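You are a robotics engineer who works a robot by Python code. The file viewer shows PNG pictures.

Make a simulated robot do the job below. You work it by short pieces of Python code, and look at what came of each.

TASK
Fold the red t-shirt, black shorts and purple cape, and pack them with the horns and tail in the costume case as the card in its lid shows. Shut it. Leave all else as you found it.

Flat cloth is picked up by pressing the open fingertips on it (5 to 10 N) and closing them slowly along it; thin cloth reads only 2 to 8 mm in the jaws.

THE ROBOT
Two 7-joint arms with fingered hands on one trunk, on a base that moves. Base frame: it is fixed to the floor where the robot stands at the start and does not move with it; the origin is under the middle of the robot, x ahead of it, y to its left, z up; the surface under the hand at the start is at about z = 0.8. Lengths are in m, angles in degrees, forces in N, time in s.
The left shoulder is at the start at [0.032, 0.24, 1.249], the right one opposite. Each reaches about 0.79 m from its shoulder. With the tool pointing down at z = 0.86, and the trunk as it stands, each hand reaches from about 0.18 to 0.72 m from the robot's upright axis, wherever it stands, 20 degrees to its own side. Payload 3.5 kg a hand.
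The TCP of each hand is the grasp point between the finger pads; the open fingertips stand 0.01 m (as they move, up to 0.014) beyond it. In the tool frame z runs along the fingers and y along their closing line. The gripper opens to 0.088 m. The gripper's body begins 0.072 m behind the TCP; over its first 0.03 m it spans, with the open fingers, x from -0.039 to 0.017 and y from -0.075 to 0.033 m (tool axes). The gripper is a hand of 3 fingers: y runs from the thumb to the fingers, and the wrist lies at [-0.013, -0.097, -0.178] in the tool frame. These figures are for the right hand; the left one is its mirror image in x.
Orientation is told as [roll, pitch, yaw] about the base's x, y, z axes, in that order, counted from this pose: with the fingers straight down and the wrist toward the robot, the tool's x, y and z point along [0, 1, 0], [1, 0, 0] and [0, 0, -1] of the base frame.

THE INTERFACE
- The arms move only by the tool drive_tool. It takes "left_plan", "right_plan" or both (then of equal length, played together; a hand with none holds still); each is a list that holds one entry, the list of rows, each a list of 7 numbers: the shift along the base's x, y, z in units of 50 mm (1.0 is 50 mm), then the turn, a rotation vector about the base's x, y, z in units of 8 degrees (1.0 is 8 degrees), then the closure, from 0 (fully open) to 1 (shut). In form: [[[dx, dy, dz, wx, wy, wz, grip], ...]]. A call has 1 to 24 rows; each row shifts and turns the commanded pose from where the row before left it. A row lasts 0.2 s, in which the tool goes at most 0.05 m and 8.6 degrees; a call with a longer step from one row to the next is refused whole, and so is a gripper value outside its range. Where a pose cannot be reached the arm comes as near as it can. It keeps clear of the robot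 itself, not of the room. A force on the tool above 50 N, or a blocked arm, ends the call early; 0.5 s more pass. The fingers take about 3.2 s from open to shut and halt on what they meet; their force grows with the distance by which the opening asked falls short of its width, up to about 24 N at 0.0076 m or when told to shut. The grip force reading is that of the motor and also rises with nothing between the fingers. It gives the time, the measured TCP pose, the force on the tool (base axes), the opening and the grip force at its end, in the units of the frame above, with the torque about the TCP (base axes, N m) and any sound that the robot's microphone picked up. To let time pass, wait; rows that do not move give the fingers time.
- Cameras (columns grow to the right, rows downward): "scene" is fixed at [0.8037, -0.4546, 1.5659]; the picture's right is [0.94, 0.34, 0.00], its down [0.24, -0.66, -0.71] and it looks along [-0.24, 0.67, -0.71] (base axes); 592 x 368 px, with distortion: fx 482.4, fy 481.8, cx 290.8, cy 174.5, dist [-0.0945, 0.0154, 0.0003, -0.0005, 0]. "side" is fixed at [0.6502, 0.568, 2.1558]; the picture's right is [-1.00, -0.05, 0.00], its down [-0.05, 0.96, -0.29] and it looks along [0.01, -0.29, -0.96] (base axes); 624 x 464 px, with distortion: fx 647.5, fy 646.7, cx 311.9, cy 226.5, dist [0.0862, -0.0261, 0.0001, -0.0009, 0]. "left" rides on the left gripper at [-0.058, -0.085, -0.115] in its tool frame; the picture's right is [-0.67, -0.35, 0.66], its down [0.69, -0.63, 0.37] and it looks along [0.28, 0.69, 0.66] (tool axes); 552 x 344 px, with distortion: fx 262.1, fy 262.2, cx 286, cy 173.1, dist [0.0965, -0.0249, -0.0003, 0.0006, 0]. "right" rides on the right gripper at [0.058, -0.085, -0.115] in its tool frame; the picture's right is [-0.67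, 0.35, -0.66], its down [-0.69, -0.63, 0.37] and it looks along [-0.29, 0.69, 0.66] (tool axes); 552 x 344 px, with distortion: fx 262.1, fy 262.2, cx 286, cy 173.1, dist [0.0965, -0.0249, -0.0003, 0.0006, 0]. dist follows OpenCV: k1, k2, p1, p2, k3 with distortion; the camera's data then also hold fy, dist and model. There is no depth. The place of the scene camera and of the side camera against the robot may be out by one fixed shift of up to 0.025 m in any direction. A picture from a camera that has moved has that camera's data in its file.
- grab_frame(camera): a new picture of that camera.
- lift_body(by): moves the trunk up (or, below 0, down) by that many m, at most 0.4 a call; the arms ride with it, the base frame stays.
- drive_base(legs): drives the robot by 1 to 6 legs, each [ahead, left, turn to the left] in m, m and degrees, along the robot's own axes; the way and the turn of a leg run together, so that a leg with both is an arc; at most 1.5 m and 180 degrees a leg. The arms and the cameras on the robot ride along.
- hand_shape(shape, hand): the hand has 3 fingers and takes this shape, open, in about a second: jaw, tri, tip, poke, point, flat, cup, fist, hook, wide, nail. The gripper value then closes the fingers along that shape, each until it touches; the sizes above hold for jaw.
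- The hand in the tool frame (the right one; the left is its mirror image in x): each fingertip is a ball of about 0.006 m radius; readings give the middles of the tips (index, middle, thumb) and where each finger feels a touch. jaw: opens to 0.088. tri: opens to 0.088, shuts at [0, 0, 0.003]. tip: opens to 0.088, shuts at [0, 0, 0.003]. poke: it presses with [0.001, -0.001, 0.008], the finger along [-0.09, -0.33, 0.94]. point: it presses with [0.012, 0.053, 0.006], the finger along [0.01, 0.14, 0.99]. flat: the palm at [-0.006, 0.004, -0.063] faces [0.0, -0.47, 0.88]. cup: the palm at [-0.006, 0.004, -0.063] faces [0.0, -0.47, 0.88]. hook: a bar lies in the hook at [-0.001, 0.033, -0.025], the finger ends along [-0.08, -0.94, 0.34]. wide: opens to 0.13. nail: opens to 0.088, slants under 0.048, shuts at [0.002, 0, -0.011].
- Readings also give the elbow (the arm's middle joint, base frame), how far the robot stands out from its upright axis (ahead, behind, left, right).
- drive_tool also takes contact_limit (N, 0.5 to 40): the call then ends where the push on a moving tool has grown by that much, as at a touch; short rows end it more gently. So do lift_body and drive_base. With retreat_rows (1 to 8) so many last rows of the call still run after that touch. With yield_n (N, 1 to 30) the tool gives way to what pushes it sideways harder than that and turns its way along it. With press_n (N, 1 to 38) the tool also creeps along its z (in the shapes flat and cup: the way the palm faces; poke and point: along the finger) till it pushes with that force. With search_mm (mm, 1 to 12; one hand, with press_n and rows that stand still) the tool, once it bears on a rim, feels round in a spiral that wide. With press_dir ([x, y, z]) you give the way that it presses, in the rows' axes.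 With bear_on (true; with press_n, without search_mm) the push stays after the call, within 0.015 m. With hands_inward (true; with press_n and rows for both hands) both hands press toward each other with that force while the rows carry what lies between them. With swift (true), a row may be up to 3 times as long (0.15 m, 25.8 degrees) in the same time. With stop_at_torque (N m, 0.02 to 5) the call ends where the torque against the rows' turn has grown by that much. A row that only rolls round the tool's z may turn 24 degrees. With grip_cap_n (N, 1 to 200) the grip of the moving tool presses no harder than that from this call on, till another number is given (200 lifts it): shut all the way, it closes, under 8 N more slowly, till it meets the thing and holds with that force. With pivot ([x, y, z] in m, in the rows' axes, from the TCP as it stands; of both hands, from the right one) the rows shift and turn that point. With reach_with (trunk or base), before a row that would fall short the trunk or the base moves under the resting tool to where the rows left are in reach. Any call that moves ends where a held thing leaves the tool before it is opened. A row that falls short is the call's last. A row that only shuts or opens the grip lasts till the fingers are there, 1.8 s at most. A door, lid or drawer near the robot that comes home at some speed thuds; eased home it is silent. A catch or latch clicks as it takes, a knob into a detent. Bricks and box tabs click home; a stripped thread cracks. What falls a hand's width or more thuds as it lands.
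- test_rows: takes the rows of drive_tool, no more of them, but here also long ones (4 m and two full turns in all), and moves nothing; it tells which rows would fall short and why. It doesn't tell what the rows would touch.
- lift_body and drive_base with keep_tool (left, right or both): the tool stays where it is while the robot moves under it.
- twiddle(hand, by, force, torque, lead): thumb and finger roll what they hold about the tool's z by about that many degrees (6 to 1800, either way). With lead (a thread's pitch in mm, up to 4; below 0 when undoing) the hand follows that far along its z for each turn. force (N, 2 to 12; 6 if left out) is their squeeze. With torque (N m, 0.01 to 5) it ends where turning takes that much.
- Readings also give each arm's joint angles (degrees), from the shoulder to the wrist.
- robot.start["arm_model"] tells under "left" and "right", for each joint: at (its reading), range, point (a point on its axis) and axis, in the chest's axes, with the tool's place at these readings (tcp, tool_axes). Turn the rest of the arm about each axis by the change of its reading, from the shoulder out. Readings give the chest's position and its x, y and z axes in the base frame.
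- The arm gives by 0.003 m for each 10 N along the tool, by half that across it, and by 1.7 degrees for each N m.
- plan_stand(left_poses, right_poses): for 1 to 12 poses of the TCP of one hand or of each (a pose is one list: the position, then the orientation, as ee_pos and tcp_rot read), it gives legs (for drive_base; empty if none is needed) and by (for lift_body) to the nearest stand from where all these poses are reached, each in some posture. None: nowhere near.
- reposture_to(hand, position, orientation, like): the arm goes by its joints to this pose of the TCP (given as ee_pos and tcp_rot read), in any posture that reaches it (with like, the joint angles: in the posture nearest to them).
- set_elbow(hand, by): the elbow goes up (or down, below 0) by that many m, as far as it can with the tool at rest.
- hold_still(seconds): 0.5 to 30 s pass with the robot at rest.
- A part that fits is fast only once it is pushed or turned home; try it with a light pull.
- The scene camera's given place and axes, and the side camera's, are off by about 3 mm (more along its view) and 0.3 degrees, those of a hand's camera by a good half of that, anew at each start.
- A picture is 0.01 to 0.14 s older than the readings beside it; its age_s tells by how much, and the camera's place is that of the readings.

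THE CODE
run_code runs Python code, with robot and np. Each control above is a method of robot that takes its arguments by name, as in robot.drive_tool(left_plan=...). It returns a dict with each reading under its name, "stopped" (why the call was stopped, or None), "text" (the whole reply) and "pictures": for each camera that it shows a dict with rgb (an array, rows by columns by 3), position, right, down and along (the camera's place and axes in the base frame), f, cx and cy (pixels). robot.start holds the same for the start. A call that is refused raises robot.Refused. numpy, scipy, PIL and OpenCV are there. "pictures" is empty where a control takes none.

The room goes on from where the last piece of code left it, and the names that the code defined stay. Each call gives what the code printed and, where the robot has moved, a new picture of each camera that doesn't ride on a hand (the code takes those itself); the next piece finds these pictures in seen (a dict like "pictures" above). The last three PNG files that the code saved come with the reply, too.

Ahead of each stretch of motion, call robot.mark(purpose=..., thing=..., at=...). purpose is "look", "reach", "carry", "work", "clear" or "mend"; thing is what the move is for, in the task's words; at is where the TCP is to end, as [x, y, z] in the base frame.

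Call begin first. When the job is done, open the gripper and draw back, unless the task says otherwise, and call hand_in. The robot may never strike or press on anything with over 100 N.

Request:
begin()

```text
The code runs in /workdir/runs/start0.
clock: 0.0
left_ee_pos: [0.4204, 0.2416, 1.0369]
left_tcp_rot: [-0.3, 0.1, 0.0]
left_wrist_force: [0.0, 0.0, 0.0]
left_ft_torque: [0.0, 0.0, 0.0]
left_opening: 0.0877
left_gripper_force: 0.1
left_shape: jaw
left_fingertips: [[-0.0044, 0.0496, 0.0015], [0.0091, 0.049, 0.0037], [0.0003, -0.0507, 0.0006]]
left_joint angles: [22.8, 30.0, -4.6, 132.0, 78.5, -139.1, 82.3]
left_elbow: [0.161, 0.378, 1.013]
right_ee_pos: [0.4243, -0.1983, 0.9714]
right_tcp_rot: [0.0, 0.0, 0.1]
right_wrist_force: [0.0, 0.0, 0.0]
right_ft_torque: [0.0, 0.0, 0.0]
right_opening: 0.0875
right_gripper_force: 0.0
right_shape: jaw
right_fingertips: [[0.0059, 0.0493, 0.0023], [-0.0092, 0.0503, 0.0028], [-0.0003, -0.0511, 0.0011]]
right_joint angles: [14.2, -3.4, 0.3, 127.2, 39.1, -125.7, 45.0]
right_elbow: [0.113, -0.218, 0.958]
trunk travel left (down, up): [-0.323, 0.131]
robot x, y, heading: [0.0003, -0.0019, 0.2]
stands out: [0.49, 0.23, 0.45, 0.3]
chest position: [-0.0137, 0.0006, 1.2483]
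chest axes: [[0.9988, 0.0, -0.0488], [0.0, 1.0, -0.0005], [0.0488, 0.0005, 0.9988]]
at 0 s; pictures: scene, side
```

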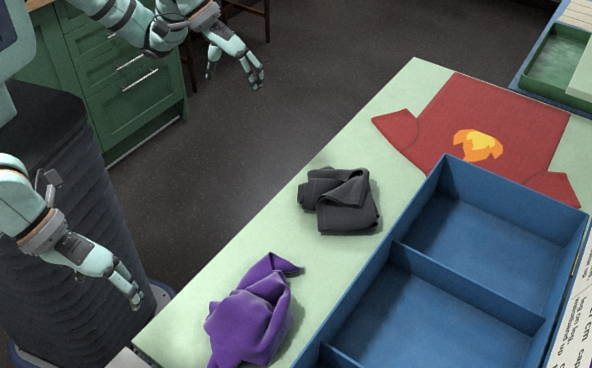

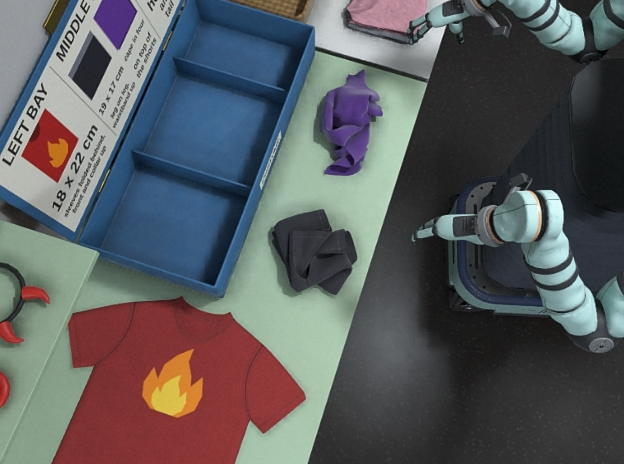

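```python
from PIL import Image
import cv2, json, os
print(robot.start.keys())
for k,v in robot.start.items():
    if k not in('pictures','text'): print(k, v)
P=robot.start['pictures']
for k in P: print(k,{a:b for a,b in P[k].items() if a!='rgb'})
def save(img,name,s=1):
    im=Image.fromarray(img)
    if s!=1: im=im.resize((int(im.width*s),int(im.height*s)),Image.LANCZOS)
    im.save(name)
l=robot.grab_frame(camera='left'); r=robot.grab_frame(camera='right')
print(l.keys())
save(l['pictures']['left']['rgb'],'l.png',2)
save(r['pictures']['right']['rgb'],'r.png',2)
save(P['side']['rgb'],'side.png',2.5)
```

```text
dict_keys(['stopped', 'text', 'clock', 'left_ee_pos', 'left_tcp_rot', 'left_wrist_force', 'left_ft_torque', 'left_opening', 'left_gripper_force', 'left_shape', 'left_fingertips', 'left_joint angles', 'left_elbow', 'right_ee_pos', 'right_tcp_rot', 'right_wrist_force', 'right_ft_torque', 'right_opening', 'right_gripper_force', 'right_shape', 'right_fingertips', 'right_joint angles', 'right_elbow', 'trunk travel left (down, up)', 'robot x, y, heading', 'stands out', 'chest position', 'chest axes', 'pictures', 'arm_model'])
stopped None
clock 0.0
left_ee_pos [0.4204, 0.2416, 1.0369]
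left_tcp_rot [-0.3, 0.1, 0.0]
left_wrist_force [0.0, 0.0, 0.0]
left_ft_torque [0.0, 0.0, 0.0]
left_opening 0.0877
left_gripper_force 0.1
left_shape jaw
left_fingertips [[-0.0044, 0.0496, 0.0015], [0.0091, 0.049, 0.0037], [0.0003, -0.0507, 0.0006]]
left_joint angles [22.8, 30.0, -4.6, 132.0, 78.5, -139.1, 82.3]
left_elbow [0.161, 0.378, 1.013]
right_ee_pos [0.4243, -0.1983, 0.9714]
right_tcp_rot [0.0, 0.0, 0.1]
right_wrist_force [0.0, 0.0, 0.0]
right_ft_torque [0.0, 0.0, 0.0]
right_opening 0.0875
right_gripper_force 0.0
right_shape jaw
right_fingertips [[0.0059, 0.0493, 0.0023], [-0.0092, 0.0503, 0.0028], [-0.0003, -0.0511, 0.0011]]
right_joint angles [14.2, -3.4, 0.3, 127.2, 39.1, -125.7, 45.0]
right_elbow [0.113, -0.218, 0.958]
trunk travel left (down, up) [-0.323, 0.131]
robot x, y, heading [0.0003, -0.0019, 0.2]
stands out [0.49, 0.23, 0.45, 0.3]
chest position [-0.0137, 0.0006, 1.2483]
chest axes [[0.9988, 0.0, -0.0488], [0.0, 1.0, -0.0005], [0.0488, 0.0005, 0.9988]]
arm_model {'left': {'at': [22.78, 29.99, -4.62, 131.98, 78.54, -139.12, 82.26], 'range': [[-66.0, 170.0], [-23.0, 147.0], [-147.0, 147.0], [2.0, 144.0], [-164.0, 164.0], [-164.0, 164.0], [-172.0, 172.0]], 'point': [[0.0379, 0.1724, 0.0012], [0.0456, 0.2393, 0.0027], [0.0798, 0.2825, -0.0689], [0.1864, 0.3779, -0.2264], [0.2521, 0.3428, -0.166], [0.3366, 0.254, -0.015], [0.3718, 0.2538, -0.0573]], 'axis': [[0.0005, -0.9552, -0.296], [0.9214, -0.1146, 0.3714], [-0.3789, -0.4778, 0.7926], [0.0121, -0.8589, -0.512], [-0.4345, 0.4566, -0.7763], [-0.9795, -0.1162, -0.1644], [-0.64, 0.0036, 0.7683]], 'slides': [False, False, False, False, False, False, False], 'tcp': [0.442, 0.2406, -0.1879], 'tool_axes': [[0.0011, 1.0, -0.0038], [0.9988, -0.0009, 0.0488], [0.0488, -0.0038, -0.9988]]}, 'right': {'at': [14.18, -3.43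, 0.34, 127.16, 39.06, -125.7, 44.95], 'range': [[-66.0, 170.0], [-23.0, 147.0], [-147.0, 147.0], [2.0, 144.0], [-164.0, 164.0], [-164.0, 164.0], [-172.0, 172.0]], 'point': [[0.0379, -0.1736, 0.001], [0.0428, -0.2409, 0.0016], [0.0636, -0.2347, -0.0861], [0.1403, -0.2183, -0.2839], [0.2204, -0.2145, -0.2313], [0.3435, -0.2122, -0.0809], [0.3788, -0.2122, -0.1231]], 'axis': [[-0.0005, -0.9555, 0.295], [-0.9692, -0.0723, -0.2356], [0.2308, 0.0687, -0.9706], [0.0806, -0.9954, -0.0512], [0.6333, 0.0115, 0.7738], [0.791, -0.6118, 0.0081], [0.6414, 0.0016, -0.7672]], 'slides': [False, False, False, False, False, False, False], 'tcp': [0.4493, -0.1993, -0.2536], 'tool_axes': [[-0.0013, 1.0, 0.001], [0.9987, 0.0012, 0.0506], [0.0506, 0.0011, -0.9987]]}}
scene {'position': array([ 0.8037, -0.4546,  1.5659]), 'right': array([0.9393, 0.343 , 0.    ]), 'down': array([ 0.2419, -0.6626, -0.7088]), 'along': array([-0.2431,  0.6659, -0.7054]), 'f': 482.4, 'cx': 290.8, 'cy': 174.5, 'fy': 481.8, 'dist': array([-0.0945,  0.0154,  0.0003, -0.0005,  0.    ]), 'model': 'radial', 'age_s': 0.019}
right {'position': array([ 0.3396, -0.1394,  1.0865]), 'right': array([ 0.3503, -0.6696,  0.655 ]), 'down': array([-0.6288, -0.6864, -0.3654]), 'along': array([ 0.6942, -0.2839, -0.6615]), 'f': 262.1, 'cx': 286.0, 'cy': 173.1, 'fy': 262.2, 'dist': array([ 0.0965, -0.0249, -0.0003,  0.0006,  0.    ]), 'model': 'radial', 'age_s': 0.042}
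left {'position': array([0.3348, 0.1853, 1.1525]), 'right': array([-0.3508, -0.6727, -0.6515]), 'down': array([-0.63  ,  0.6843, -0.3672]), 'along': array([ 0.6929,  0.2816, -0.6638]), 'f': 262.1, 'cx': 286.0, 'cy': 173.1, 'fy': 262.2, 'dist': array([ 0.0965, -0.0249, -0.0003,  0.0006,  0.    ]), 'model': 'radial', 'age_s': 0.044}
side {'position': array([0.6502, 0.568 , 2.1558]), 'right': array([-0.9988, -0.0499,  0.    ]), 'down': array([-0.0477,  0.9558, -0.2902]), 'along': array([ 0.0145, -0.2898, -0.957 ]), 'f': 647.5, 'cx': 311.9, 'cy': 226.5, 'fy': 646.7, 'dist': array([ 0.0862, -0.0261,  0.0001, -0.0009,  0.    ]), 'model': 'radial', 'age_s': 0.029}
dict_keys(['stopped', 'text', 'taken', 'pictures'])
at 0 s; pictures: l.png, r.png, side.png
```

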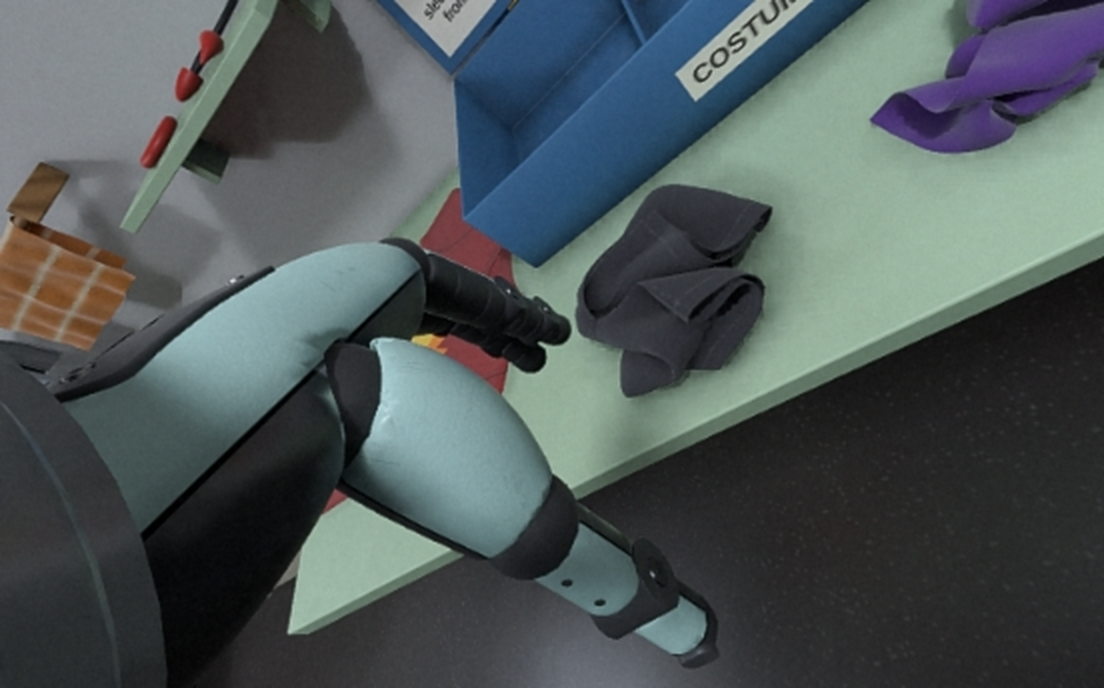

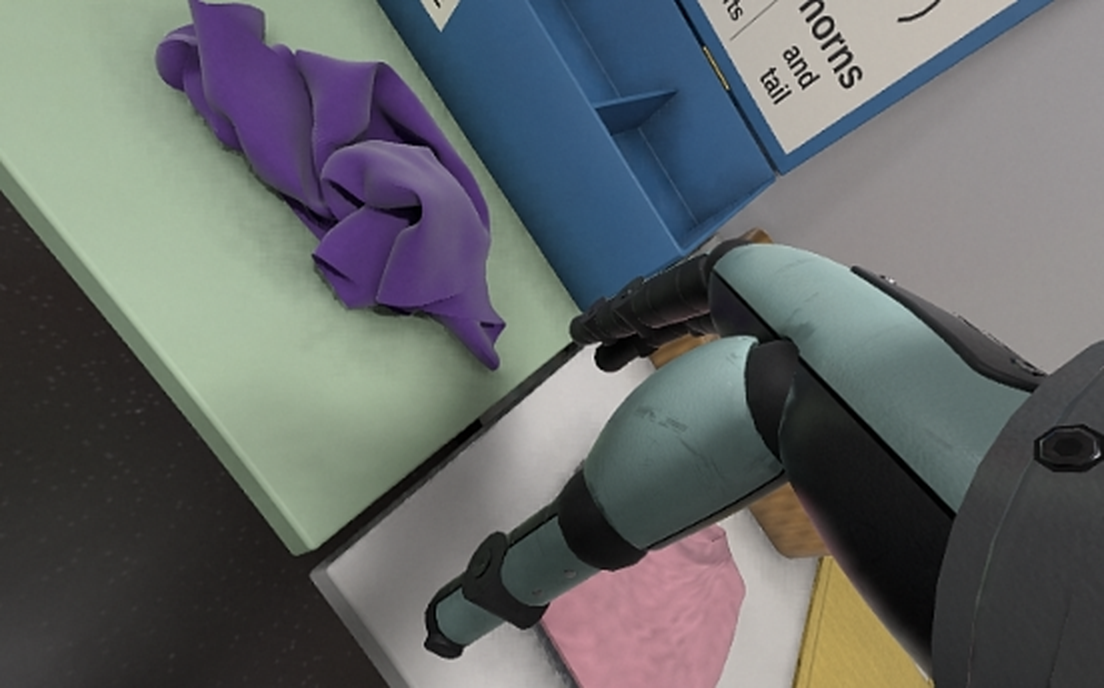

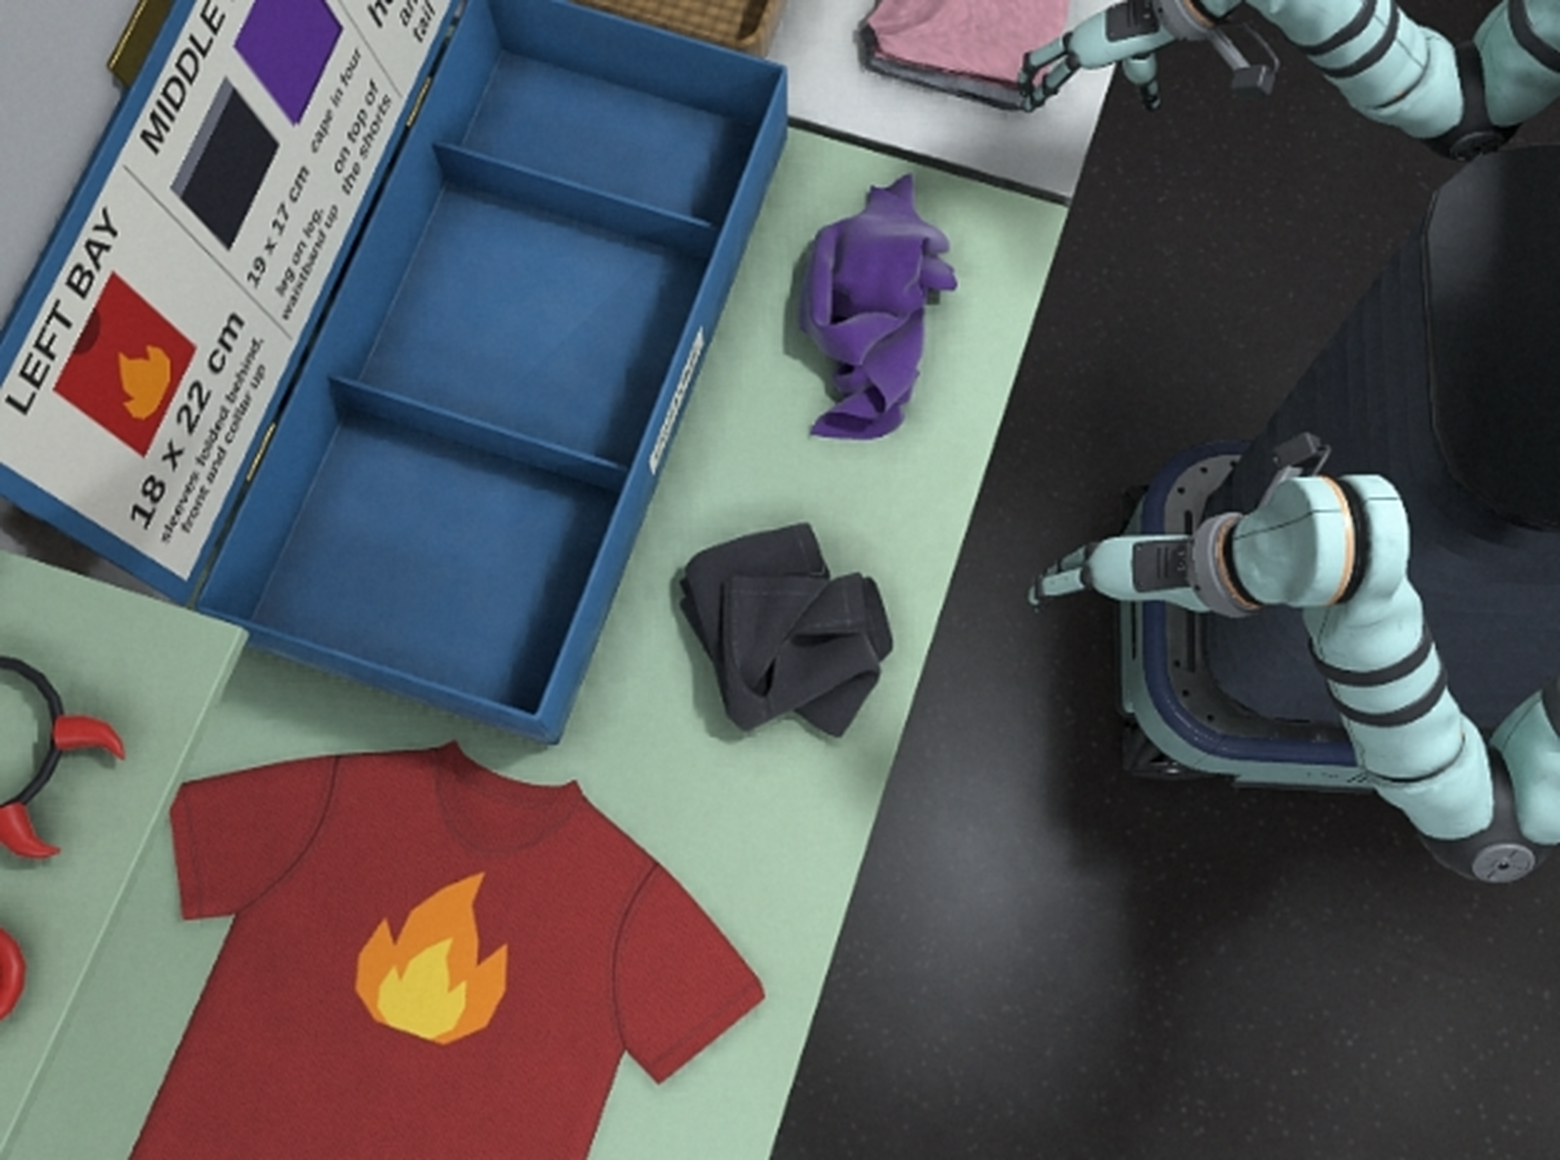

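```python
def K(c): return np.array([[c['f'],0,c['cx']],[0,c.get('fy',c['f']),c['cy']],[0,0,1.]])
def Rm(c):
    R=np.array([c['right'],c['down'],c['along']],float)
    u,s,vt=np.linalg.svd(R); return u@vt
def proj(c,X):
    X=np.atleast_2d(np.array(X,float)); q=(X-c['position'])@Rm(c).T
    x=q[:,0]/q[:,2]; y=q[:,1]/q[:,2]; k1,k2,p1,p2,k3=c['dist']
    r2=x*x+y*y; d=1+k1*r2+k2*r2*r2+k3*r2**3
    xd=x*d+2*p1*x*y+p2*(r2+2*x*x); yd=y*d+p1*(r2+2*y*y)+2*p2*x*y
    out=np.c_[c['f']*xd+c['cx'],c.get('fy',c['f'])*yd+c['cy']]
    out[(q[:,2]<=0)|(r2>2.6)]=-1000
    return out
def ray(c,uv):
    p=cv2.undistortPointsIter(np.array(uv,float).reshape(-1,1,2),K(c),np.array(c['dist'],float),None,None,(3,50,1e-9)).reshape(-1,2)
    d=np.c_[p,np.ones(len(p))]@Rm(c); return d/np.linalg.norm(d,axis=1)[:,None]
def back(c,uv,z):
    d=ray(c,uv); t=(z-c['position'][2])/d[:,2]; return c['position']+d*t[:,None]
def tri(obs):
    A=np.zeros((3,3));b=np.zeros(3)
    for c,uv in obs:
        d=ray(c,uv)[0];M=np.eye(3)-np.outer(d,d);A+=M;b+=M@c['position']
    X=np.linalg.solve(A,b)
    return X,[np.round(proj(c,X)[0]-np.array(uv),1) for c,uv in obs]
np.set_printoptions(precision=4,suppress=True,linewidth=160)
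P0=robot.start['pictures']
sc=P0['scene'];sd=P0['side']
save(sc['rgb'],'scene.png',2.5)
im=Image.fromarray(sd['rgb']).crop((0,0,230,270)).resize((920,1080),Image.LANCZOS).rotate(-62,expand=True,resample=Image.BICUBIC); im.save('card.png')
```

```text
at 0 s; pictures: scene.png, card.png
```

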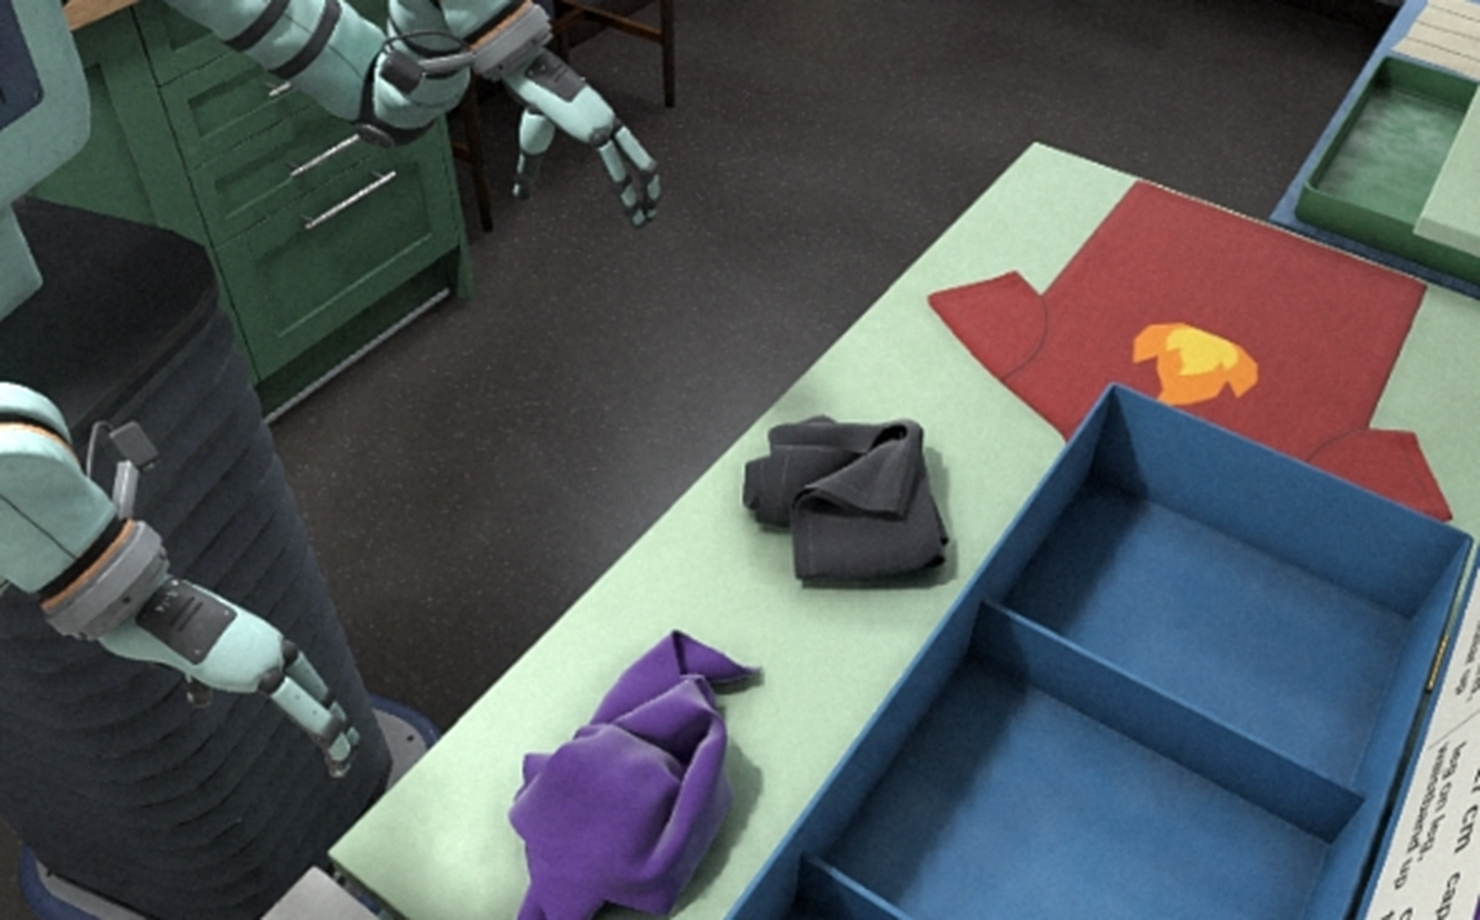

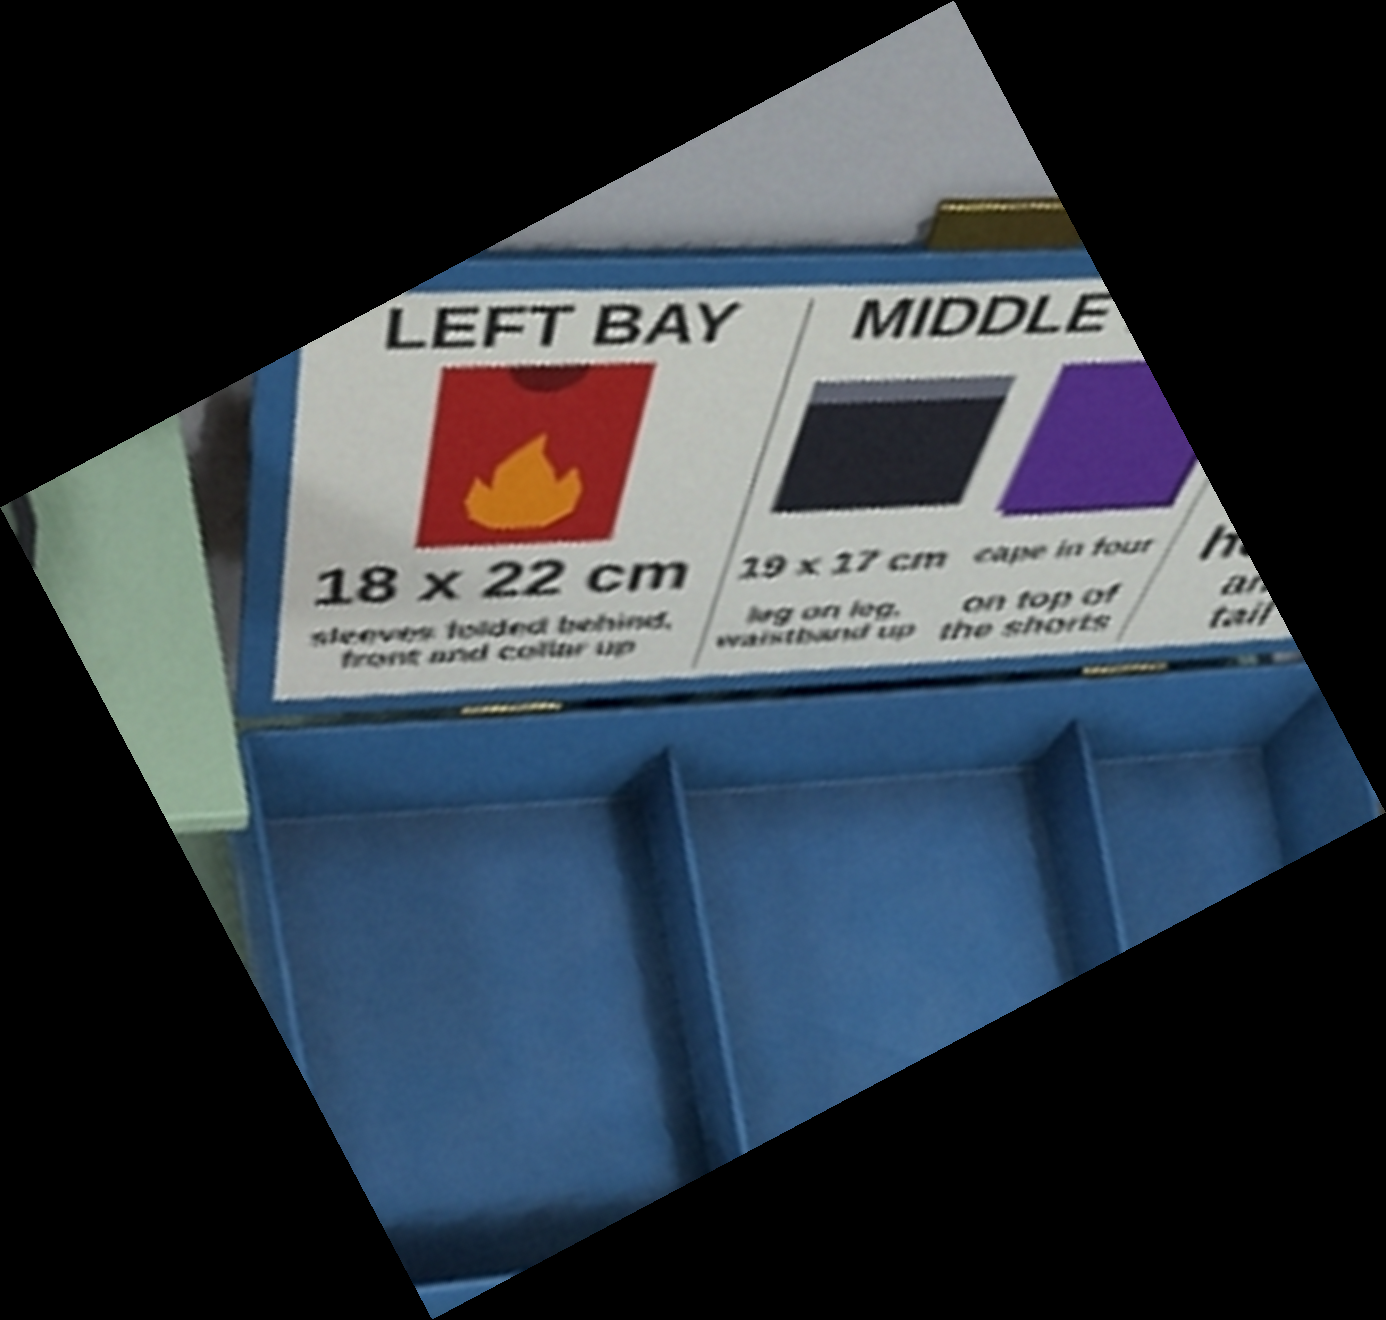

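```python
L0=l['pictures']['left'];R0=r['pictures']['right']
def px(U,V,s): return [(U+.5)/s-.5,(V+.5)/s-.5]
pts={
'tableFR':[(sd,px(1067,206,2.5)),(sc,px(331,853,2.5)),(R0,px(297,553,2))],
'tableFL':[(sc,px(1035,143,2.5)),(L0,px(289,631,2))],
'caseTopFL':[(sd,px(545,724,2.5)),(sc,px(1113,384,2.5)),(L0,px(463,217,2))],
'caseBotFL':[(sd,px(556,744,2.5)),(L0,px(537,267,2))],
'caseTopBL':[(sd,px(197,608,2.5)),(sc,px(1472,538,2.5)),(L0,px(454,78,2))],
'caseTopFR':[(sd,px(787,66,2.5)),(R0,px(682,252,2))],
'capetip':[(sd,px(811,434,2.5)),(sc,px(762,668,2.5)),(L0,px(871,121,2))],
'capetip2':[(sd,px(910,174,2.5)),(R0,px(496,368,2))],
'sleeve':[(sd,px(765,994,2.5)),(sc,px(928,298,2.5))],
'sleeve2':[(sd,px(660,1083,2.5)),(sc,px(1017,271,2.5))],
'sleeve3':[(sd,px(184,918,2.5)),(sc,px(1415,432,2.5))],
'div1':[(sd,px(332,378,2.5)),(sc,px(1362,795,2.5))],
'floorBL':[(sd,px(257,620,2.5)),(sc,px(1410,618,2.5)),(L0,px(512,128,2))],
'horn1':[(sd,px(123,760,2.5)),(L0,px(207,65,2))],
'shelfc':[(sd,px(246,631,2.5)),(L0,px(275,-5,2))],
}
for k,o in pts.items(): print(k,*tri(o))
```

```text
tableFR [ 0.418  -0.1997  0.7953] [array([1.1, 4.1]), array([-2.2, -0.4]), array([12.2, -2.5])]
tableFL [0.7162 0.8741 0.7949] [array([-0.2,  1. ]), array([-1.5,  0.5])]
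caseTopFL [0.8487 0.3277 0.9089] [array([-1.4,  0.1]), array([-1.7,  0.7]), array([-0.9, -0.1])]
caseBotFL [0.8519 0.3247 0.7947] [array([0.5, 1.2]), array([ 0.4, -1.1])]
caseTopBL [1.1271 0.2496 0.9096] [array([-0. ,  1.1]), array([-1. ,  1.4]), array([-0.9, -1. ])]
caseTopFR [ 0.6861 -0.263   0.909 ] [array([-0.1,  3.2]), array([4.3, 1.5])]
capetip [0.6479 0.0364 0.8036] [array([0.7, 1.5]), array([-2. ,  1.9]), array([-3.2, -1.9])]
capetip2 [ 0.5671 -0.2229  0.8077] [array([0.7, 2.7]), array([4.5, 0.9])]
sleeve [0.6648 0.5179 0.8082] [array([ 0.2, -0. ]), array([0.1, 0. ])]
sleeve2 [0.7429 0.5886 0.8129] [array([ 0.4, -0. ]), array([0.3, 0. ])]
sleeve3 [1.1342 0.4792 0.8125] [array([-0.3, -0. ]), array([-0.3, -0. ])]
div1 [1.0598 0.0309 0.8746] [array([-0.5, -0.1]), array([-0.6, -0.1])]
floorBL [1.1131 0.2403 0.8156] [array([-1.2,  4.1]), array([-3.6,  2. ]), array([-0.8, -3.5])]
horn1 [1.0735 0.4069 1.126 ] [array([0.4, 1.6]), array([ 0.2, -1.3])]
shelfc [1.0195 0.3045 1.1077] [array([-0.6, -4.7]), array([-0.7,  4.5])]
at 0 s; pictures: none, as the robot has not moved
```

```python
from scipy.spatial.transform import Rotation as Rot
from PIL import ImageDraw
RB=np.array([[0,1,0],[1,0,0],[0,0,-1.]]).T
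def Rtool(rpy): return Rot.from_euler('xyz',rpy,degrees=True).as_matrix()@RB
def tips(st,h): return np.array(st[h+'_ee_pos'])+np.array(st[h+'_fingertips'])@Rtool(st[h+'_tcp_rot']).T
def crop(c,ctr,half,s,marks=None):
    u,v=int(ctr[0]),int(ctr[1])
    im=Image.fromarray(c['rgb']).crop((u-half,v-half,u+half,v+half)).resize((2*half*s,2*half*s),Image.BICUBIC)
    d=ImageDraw.Draw(im)
    if marks is not None:
        for p in marks:
            x=(p[0]-(u-half)+.5)*s-.5;y=(p[1]-(v-half)+.5)*s-.5
            d.ellipse([x-3,y-3,x+3,y+3],outline=(255,0,0))
    return im,(u-half,v-half)
ims=[]
for c in (sc,sd):
    for h in ('left','right'):
        p=proj(c,tips(robot.start,h)); im,o=crop(c,p.mean(0),40,8,p); ims.append(im); print(h,p,o)
W=Image.new('RGB',(1280,1280))
for i,im in enumerate(ims): W.paste(im,((i%2)*640,(i//2)*640))
W.save('a.png')
```

```text
left [[250.8089  89.0687]
 [253.3814  86.1979]
 [204.9965  77.484 ]] (196, 44)
right [[136.0032 293.4534]
 [130.9315 302.5898]
 [ 75.939  275.1343]] (74, 250)
left [[421.2818 236.2606]
 [421.4121 243.8383]
 [477.9295 241.3476]] (400, 200)
right [[415.2148  46.388 ]
 [414.7528  40.0772]
 [464.1341  45.0881]] (391, 3)
at 0 s; pictures: a.png
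```

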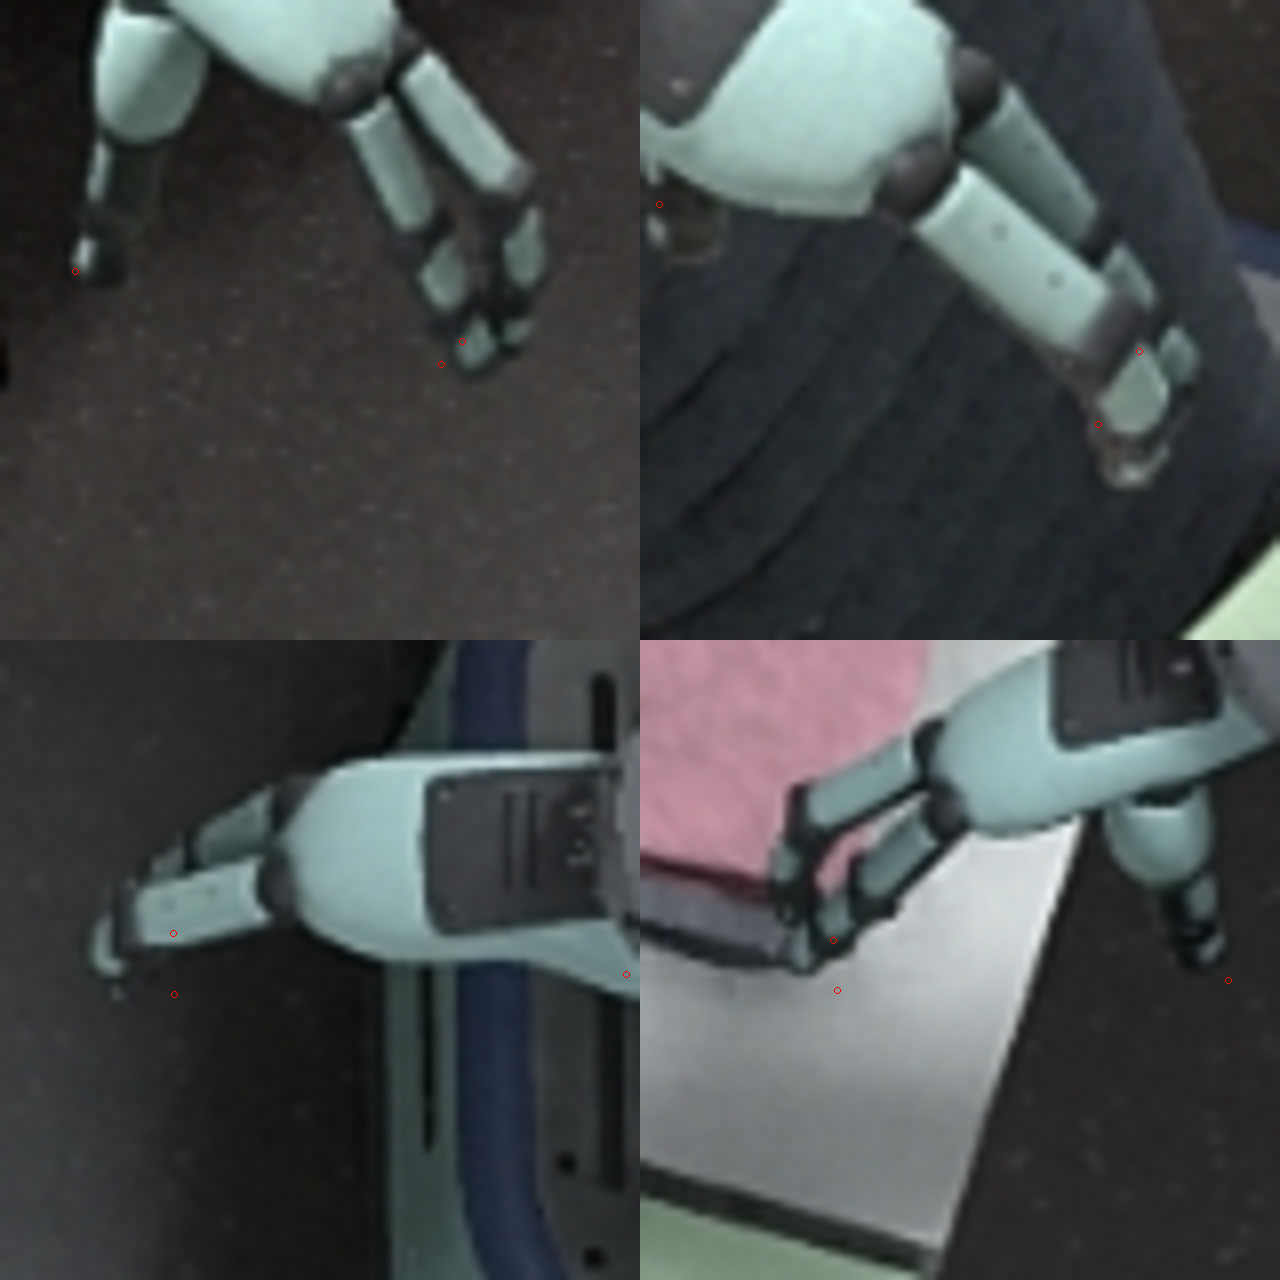

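```python
from scipy.optimize import least_squares
def cp(o,x,y): return [o[0]+(x+.5)/8-.5,o[1]+(y+.5)/8-.5]
tl=tips(robot.start,'left');tr=tips(robot.start,'right')
known=[('scene',tl[0],cp((196,44),473,355)),('scene',tl[1],cp((196,44),505,330)),('scene',tl[2],cp((196,44),104,262)),
('scene',tr[1],cp((74,250),490,458)),('scene',tr[2],cp((74,250),50,232)),
('side',tl[1],cp((400,200),122,340)),('side',tr[0],cp((391,3),166,312)),('side',tr[2],cp((391,3),557,305))]
def adj(c,dp,dr):
    c2=dict(c);R=Rot.from_rotvec(dr).as_matrix()
    c2['position']=np.array(c['position'])+dp
    for k in('right','down','along'): c2[k]=R@np.array(c[k])
    return c2
names=[k for k in pts if k not in('shelfc','floorBL')]
camid={id(sc):0,id(sd):1,id(L0):2,id(R0):3}
def cams(p):
    s=p[:3]
    return [adj(sc,s+p[3:6],p[6:9]),adj(sd,s+p[9:12],p[12:15]),adj(L0,p[15:18],p[18:21]),adj(R0,p[21:24],p[24:27])]
def res(p):
    C=cams(p);X=p[27:].reshape(-1,3);o=[]
    for k,x in zip(names,X):
        for c,uv in pts[k]: o+=list((proj(C[camid[id(c)]],x)[0]-uv)/0.8)
    for n,x,uv in known: o+=list((proj(C[0 if n=='scene' else 1],x)[0]-uv)/1.0)
    o+=list(p[:3]/0.02)+list(p[3:6]/.003)+list(p[6:9]/.004)+list(p[9:12]/.003)+list(p[12:15]/.004)+list(p[15:18]/.0015)+list(p[18:21]/.0025)+list(p[21:24]/.0015)+list(p[24:27]/.0025)
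    return np.array(o)
p0=np.r_[np.zeros(27),np.concatenate([tri(pts[k])[0] for k in names])]
f=least_squares(res,p0,loss='soft_l1');p=f.x
print(p[:27].reshape(-1,3)); 
for k,x in zip(names,p[27:].reshape(-1,3)): print(k,x)
print(np.round(res(p),1))
```

```text
[[-0.0146  0.003  -0.0105]
 [-0.0006  0.0029  0.001 ]
 [-0.     -0.0001 -0.0028]
 [ 0.0004 -0.0027 -0.0013]
 [ 0.0011 -0.0021  0.0006]
 [-0.0002  0.0012 -0.0008]
 [ 0.001   0.0021  0.0018]
 [ 0.0005 -0.0024  0.0006]
 [-0.0011 -0.0008 -0.0005]]
tableFR [ 0.4117 -0.1952  0.7953]
tableFL [0.7059 0.8599 0.7996]
caseTopFL [0.8372 0.3286 0.908 ]
caseBotFL [0.8394 0.327  0.7994]
caseTopBL [1.1124 0.2515 0.9076]
caseTopFR [ 0.6746 -0.2566  0.9128]
capetip [0.6381 0.0403 0.8049]
capetip2 [ 0.5593 -0.218   0.8135]
sleeve [0.6532 0.5199 0.8019]
sleeve2 [0.7312 0.5905 0.8065]
sleeve3 [1.1211 0.4816 0.8052]
div1 [1.0462 0.0348 0.8671]
horn1 [1.0589 0.4077 1.1238]
[ 0.1  2.9 -0.3 -0.1  0.4  0.1 -0.   0.4 -0.3  0.  -2.6 -1.9 -0.4 -0.9  0.4  1.9 -0.  -0.  -0.   0.   0.  -0.2  0.1 -0.3  0.3  0.2 -0.   0.8  0.4  0.2  0.2
  0.2 -0.3  0.3 -0.3 -0.1 -0.1 -0.4 -0.2 -0.1  0.3 -0.   0.3  0.   0.4 -0.   0.6  0.1 -0.1 -0.  -0.1 -0.   0.   0.   0.   0.   0.   0.1  0.1 -0.1  0.9  0.2
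 -0.6  0.5  0.3  0.2  0.7 -0.4 -0.9 -0.2  1.1 -1.2 -0.6  0.4 -0.1 -0.1 -0.7  0.2 -0.5 -0.2  1.   0.3 -0.  -0.  -0.7  0.1 -0.9 -0.4  0.3 -0.5  0.2 -0.2  0.8
 -0.5  0.4  0.8  0.7  0.3 -1.6  0.4 -0.4 -0.3 -0.2]
at 0 s; pictures: none, as the robot has not moved
```

```python
CAL={'scene':(p[:3]+p[3:6],p[6:9]),'side':(p[:3]+p[9:12],p[12:15])}
def fix(c,n): return adj(c,*CAL[n]) if n in CAL else c
TH=-15.6
O=np.array([0.4117,-0.1952,0.]); RT=Rot.from_euler('z',TH,degrees=True).as_matrix()
def T2B(x): return np.array(x,float)@RT.T+O
def B2T(x): return (np.array(x,float)-O)@RT
def ortho(c,z=0.802,a=(-0.1,0.75),b=(-0.2,1.2),s=1000,grid=0.05,gamma=1.0,marks=None):
    # picture: up = +a (depth), left = +b
    H=int((a[1]-a[0])*s);Wd=int((b[1]-b[0])*s)
    A,Bm=np.meshgrid(a[1]-(np.arange(H)+.5)/s,b[1]-(np.arange(Wd)+.5)/s,indexing='ij')
    X=T2B(np.c_[A.ravel(),Bm.ravel(),np.full(A.size,z)])
    uv=proj(c,X).reshape(H,Wd,2).astype(np.float32)
    src=c['rgb']
    if gamma!=1: src=(255*(src/255.)**gamma).astype(np.uint8)
    im=Image.fromarray(cv2.remap(src,uv[...,0],uv[...,1],cv2.INTER_CUBIC))
    d=ImageDraw.Draw(im,'RGBA')
    if grid:
        for k in range(int(np.ceil(a[0]/grid)),int(a[1]/grid)+1):
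            y=(a[1]-k*grid)*s; d.line([0,y,Wd,y],fill=(255,255,255,70 if k%2==0 else 30)); d.text((2,y),'%.2f'%(k*grid),fill=(255,255,0))
        for k in range(int(np.ceil(b[0]/grid)),int(b[1]/grid)+1):
            x=(b[1]-k*grid)*s; d.line([x,0,x,H],fill=(255,255,255,70 if k%2==0 else 30)); d.text((x+2,2),'%.2f'%(k*grid),fill=(255,255,0))
    if marks is not None:
        for m in marks:
            x=(b[1]-m[1])*s;y=(a[1]-m[0])*s; d.ellipse([x-4,y-4,x+4,y+4],outline=(0,255,255))
    return im
SC=fix(sc,'scene');SD=fix(sd,'side')
ortho(SD).save('a.png');ortho(SC).save('b.png')
for k,x in zip(names,p[27:].reshape(-1,3)): print(k,B2T(x))
print(B2T([0,0,0]))
```

```text
tableFR [-0.      0.      0.7953]
tableFL [-0.0003  1.0954  0.7996]
caseTopFL [0.269  0.6189 0.908 ]
caseBotFL [0.2715 0.618  0.7994]
caseTopBL [0.5548 0.6187 0.9076]
caseTopFR [0.2697 0.0116 0.9128]
capetip [0.1547 0.2877 0.8049]
capetip2 [0.1483 0.0177 0.8135]
sleeve [0.0403 0.7537 0.8019]
sleeve2 [0.0965 0.8427 0.8065]
sleeve3 [0.5013 0.8426 0.8052]
div1 [0.5493 0.3921 0.8671]
horn1 [0.4612 0.7547 1.1238]
[-0.449   0.0773  0.    ]
at 0 s; pictures: a.png, b.png
```

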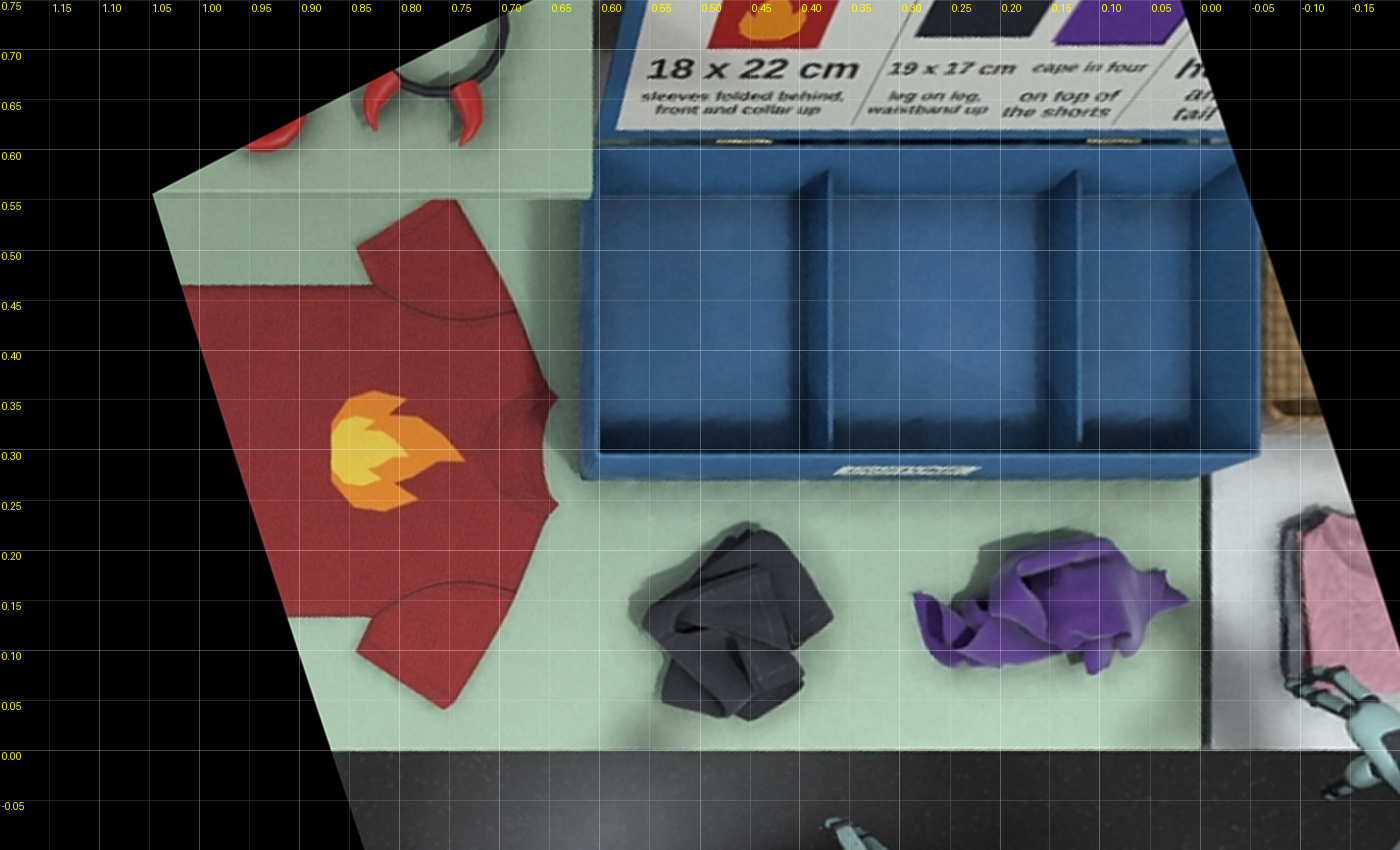

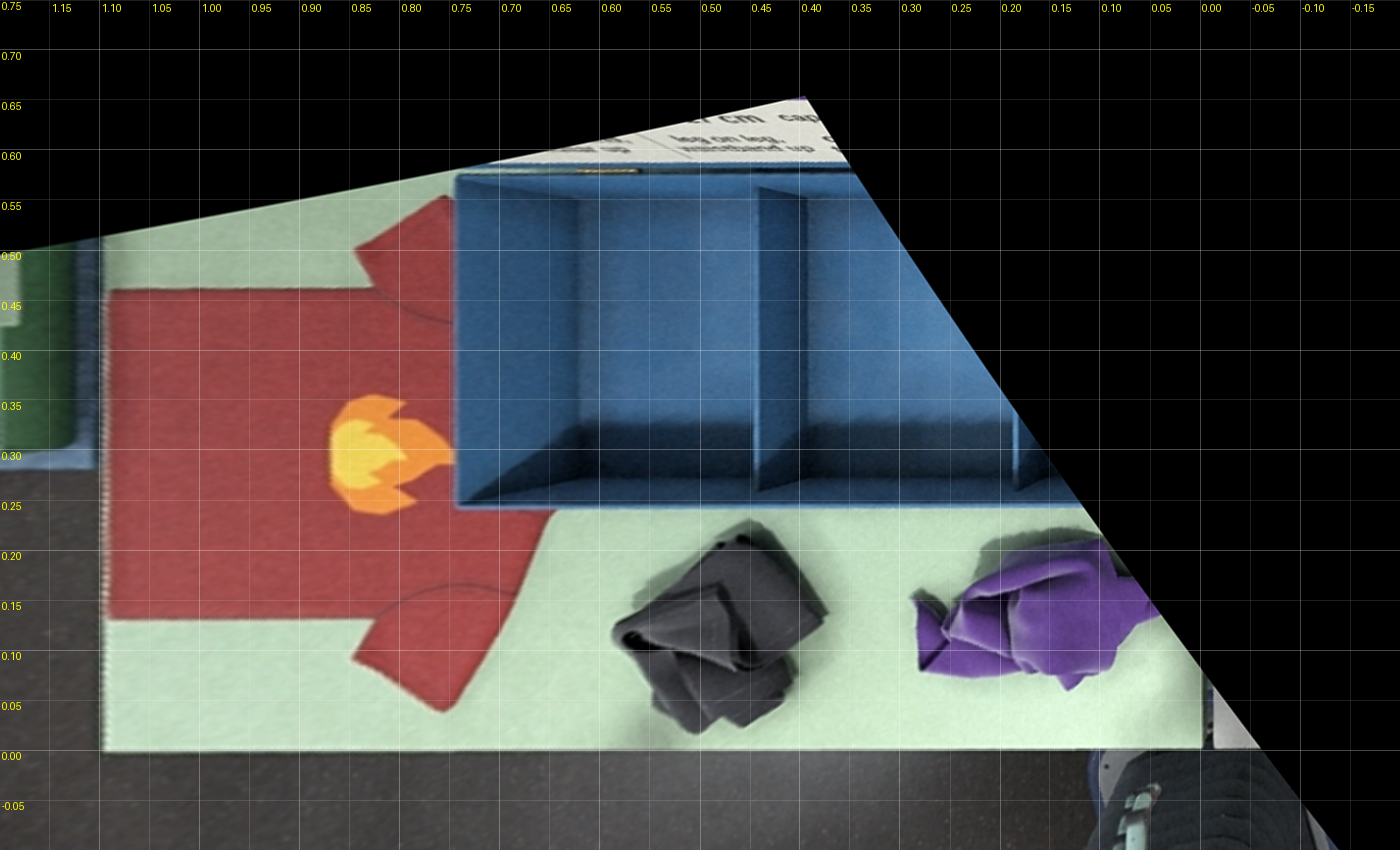

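```python
import time
LL=adj(L0,p[15:18],p[18:21]);RR=adj(R0,p[21:24],p[24:27])
for z in (1.09,1.11,1.13): print('shelf',z,B2T(back(SD,[px(246,631,2.5),px(0,1150,2.5),px(0,551,2.5)],z)), B2T(back(LL,[px(122,226,2),px(258,0,2)],z)))
for z in (0.1,0.2,0.3): print('base',z,back(SD,[px(1122,650,2.5),px(1142,650,2.5),px(1300,788,2.5),px(1205,650,2.5)],z),back(SC,[px(438,735,2.5)],z))
for z in (0.8,0.9,1.0): print('col',z,back(SD,[px(1425,300,2.5),px(1500,525,2.5)],z),back(SC,[px(218,290,2.5)],z))
ortho(SD,z=1.12,a=(0.3,0.7),b=(0.5,1.1),s=2000).save('a.png')
Image.fromarray(L0['rgb']).crop((0,0,200,200)).resize((1200,1200),Image.BICUBIC).save('b.png')
Image.fromarray((255*(L0['rgb']/255.)**0.5).astype(np.uint8)).resize((1104,688),Image.BICUBIC).save('c.png')
```

```text
shelf 1.09 [[0.4374 0.6495 1.09  ]
 [0.4413 0.9888 1.09  ]
 [0.6135 0.6493 1.09  ]] [[0.8299 1.4299 1.09  ]
 [0.9219 0.8851 1.09  ]]
shelf 1.11 [[0.4293 0.6522 1.11  ]
 [0.4331 0.9852 1.11  ]
 [0.602  0.6521 1.11  ]] [[0.5035 1.0789 1.11  ]
 [0.5657 0.7106 1.11  ]]
shelf 1.13 [[0.4212 0.655  1.13  ]
 [0.4249 0.9815 1.13  ]
 [0.5906 0.6549 1.13  ]] [[0.1772 0.7278 1.13  ]
 [0.2095 0.5362 1.13  ]]
base 0.1 [[0.2246 0.042  0.1   ]
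 [0.1989 0.0406 0.1   ]
 [0.0058 0.2089 0.1   ]
 [0.1184 0.0364 0.1   ]] [[0.1128 0.2409 0.1   ]]
base 0.2 [[0.2447 0.0677 0.2   ]
 [0.2203 0.0665 0.2   ]
 [0.0366 0.2265 0.2   ]
 [0.1437 0.0625 0.2   ]] [[0.1592 0.1936 0.2   ]]
base 0.3 [[0.2648 0.0935 0.3   ]
 [0.2417 0.0923 0.3   ]
 [0.0674 0.2441 0.3   ]
 [0.169  0.0885 0.3   ]] [[0.2056 0.1462 0.3   ]]
col 0.8 [[ 0.0933 -0.1166  0.8   ]
 [ 0.0427  0.0943  0.8   ]] [[-0.0395  0.2896  0.8   ]]
col 0.9 [[ 0.1337 -0.0657  0.9   ]
 [ 0.0869  0.1296  0.9   ]] [[0.07  0.192 0.9  ]]
col 1.0 [[ 0.174  -0.0147  1.    ]
 [ 0.131   0.1649  1.    ]] [[0.1795 0.0943 1.    ]]
at 0 s; pictures: a.png, b.png, c.png
```

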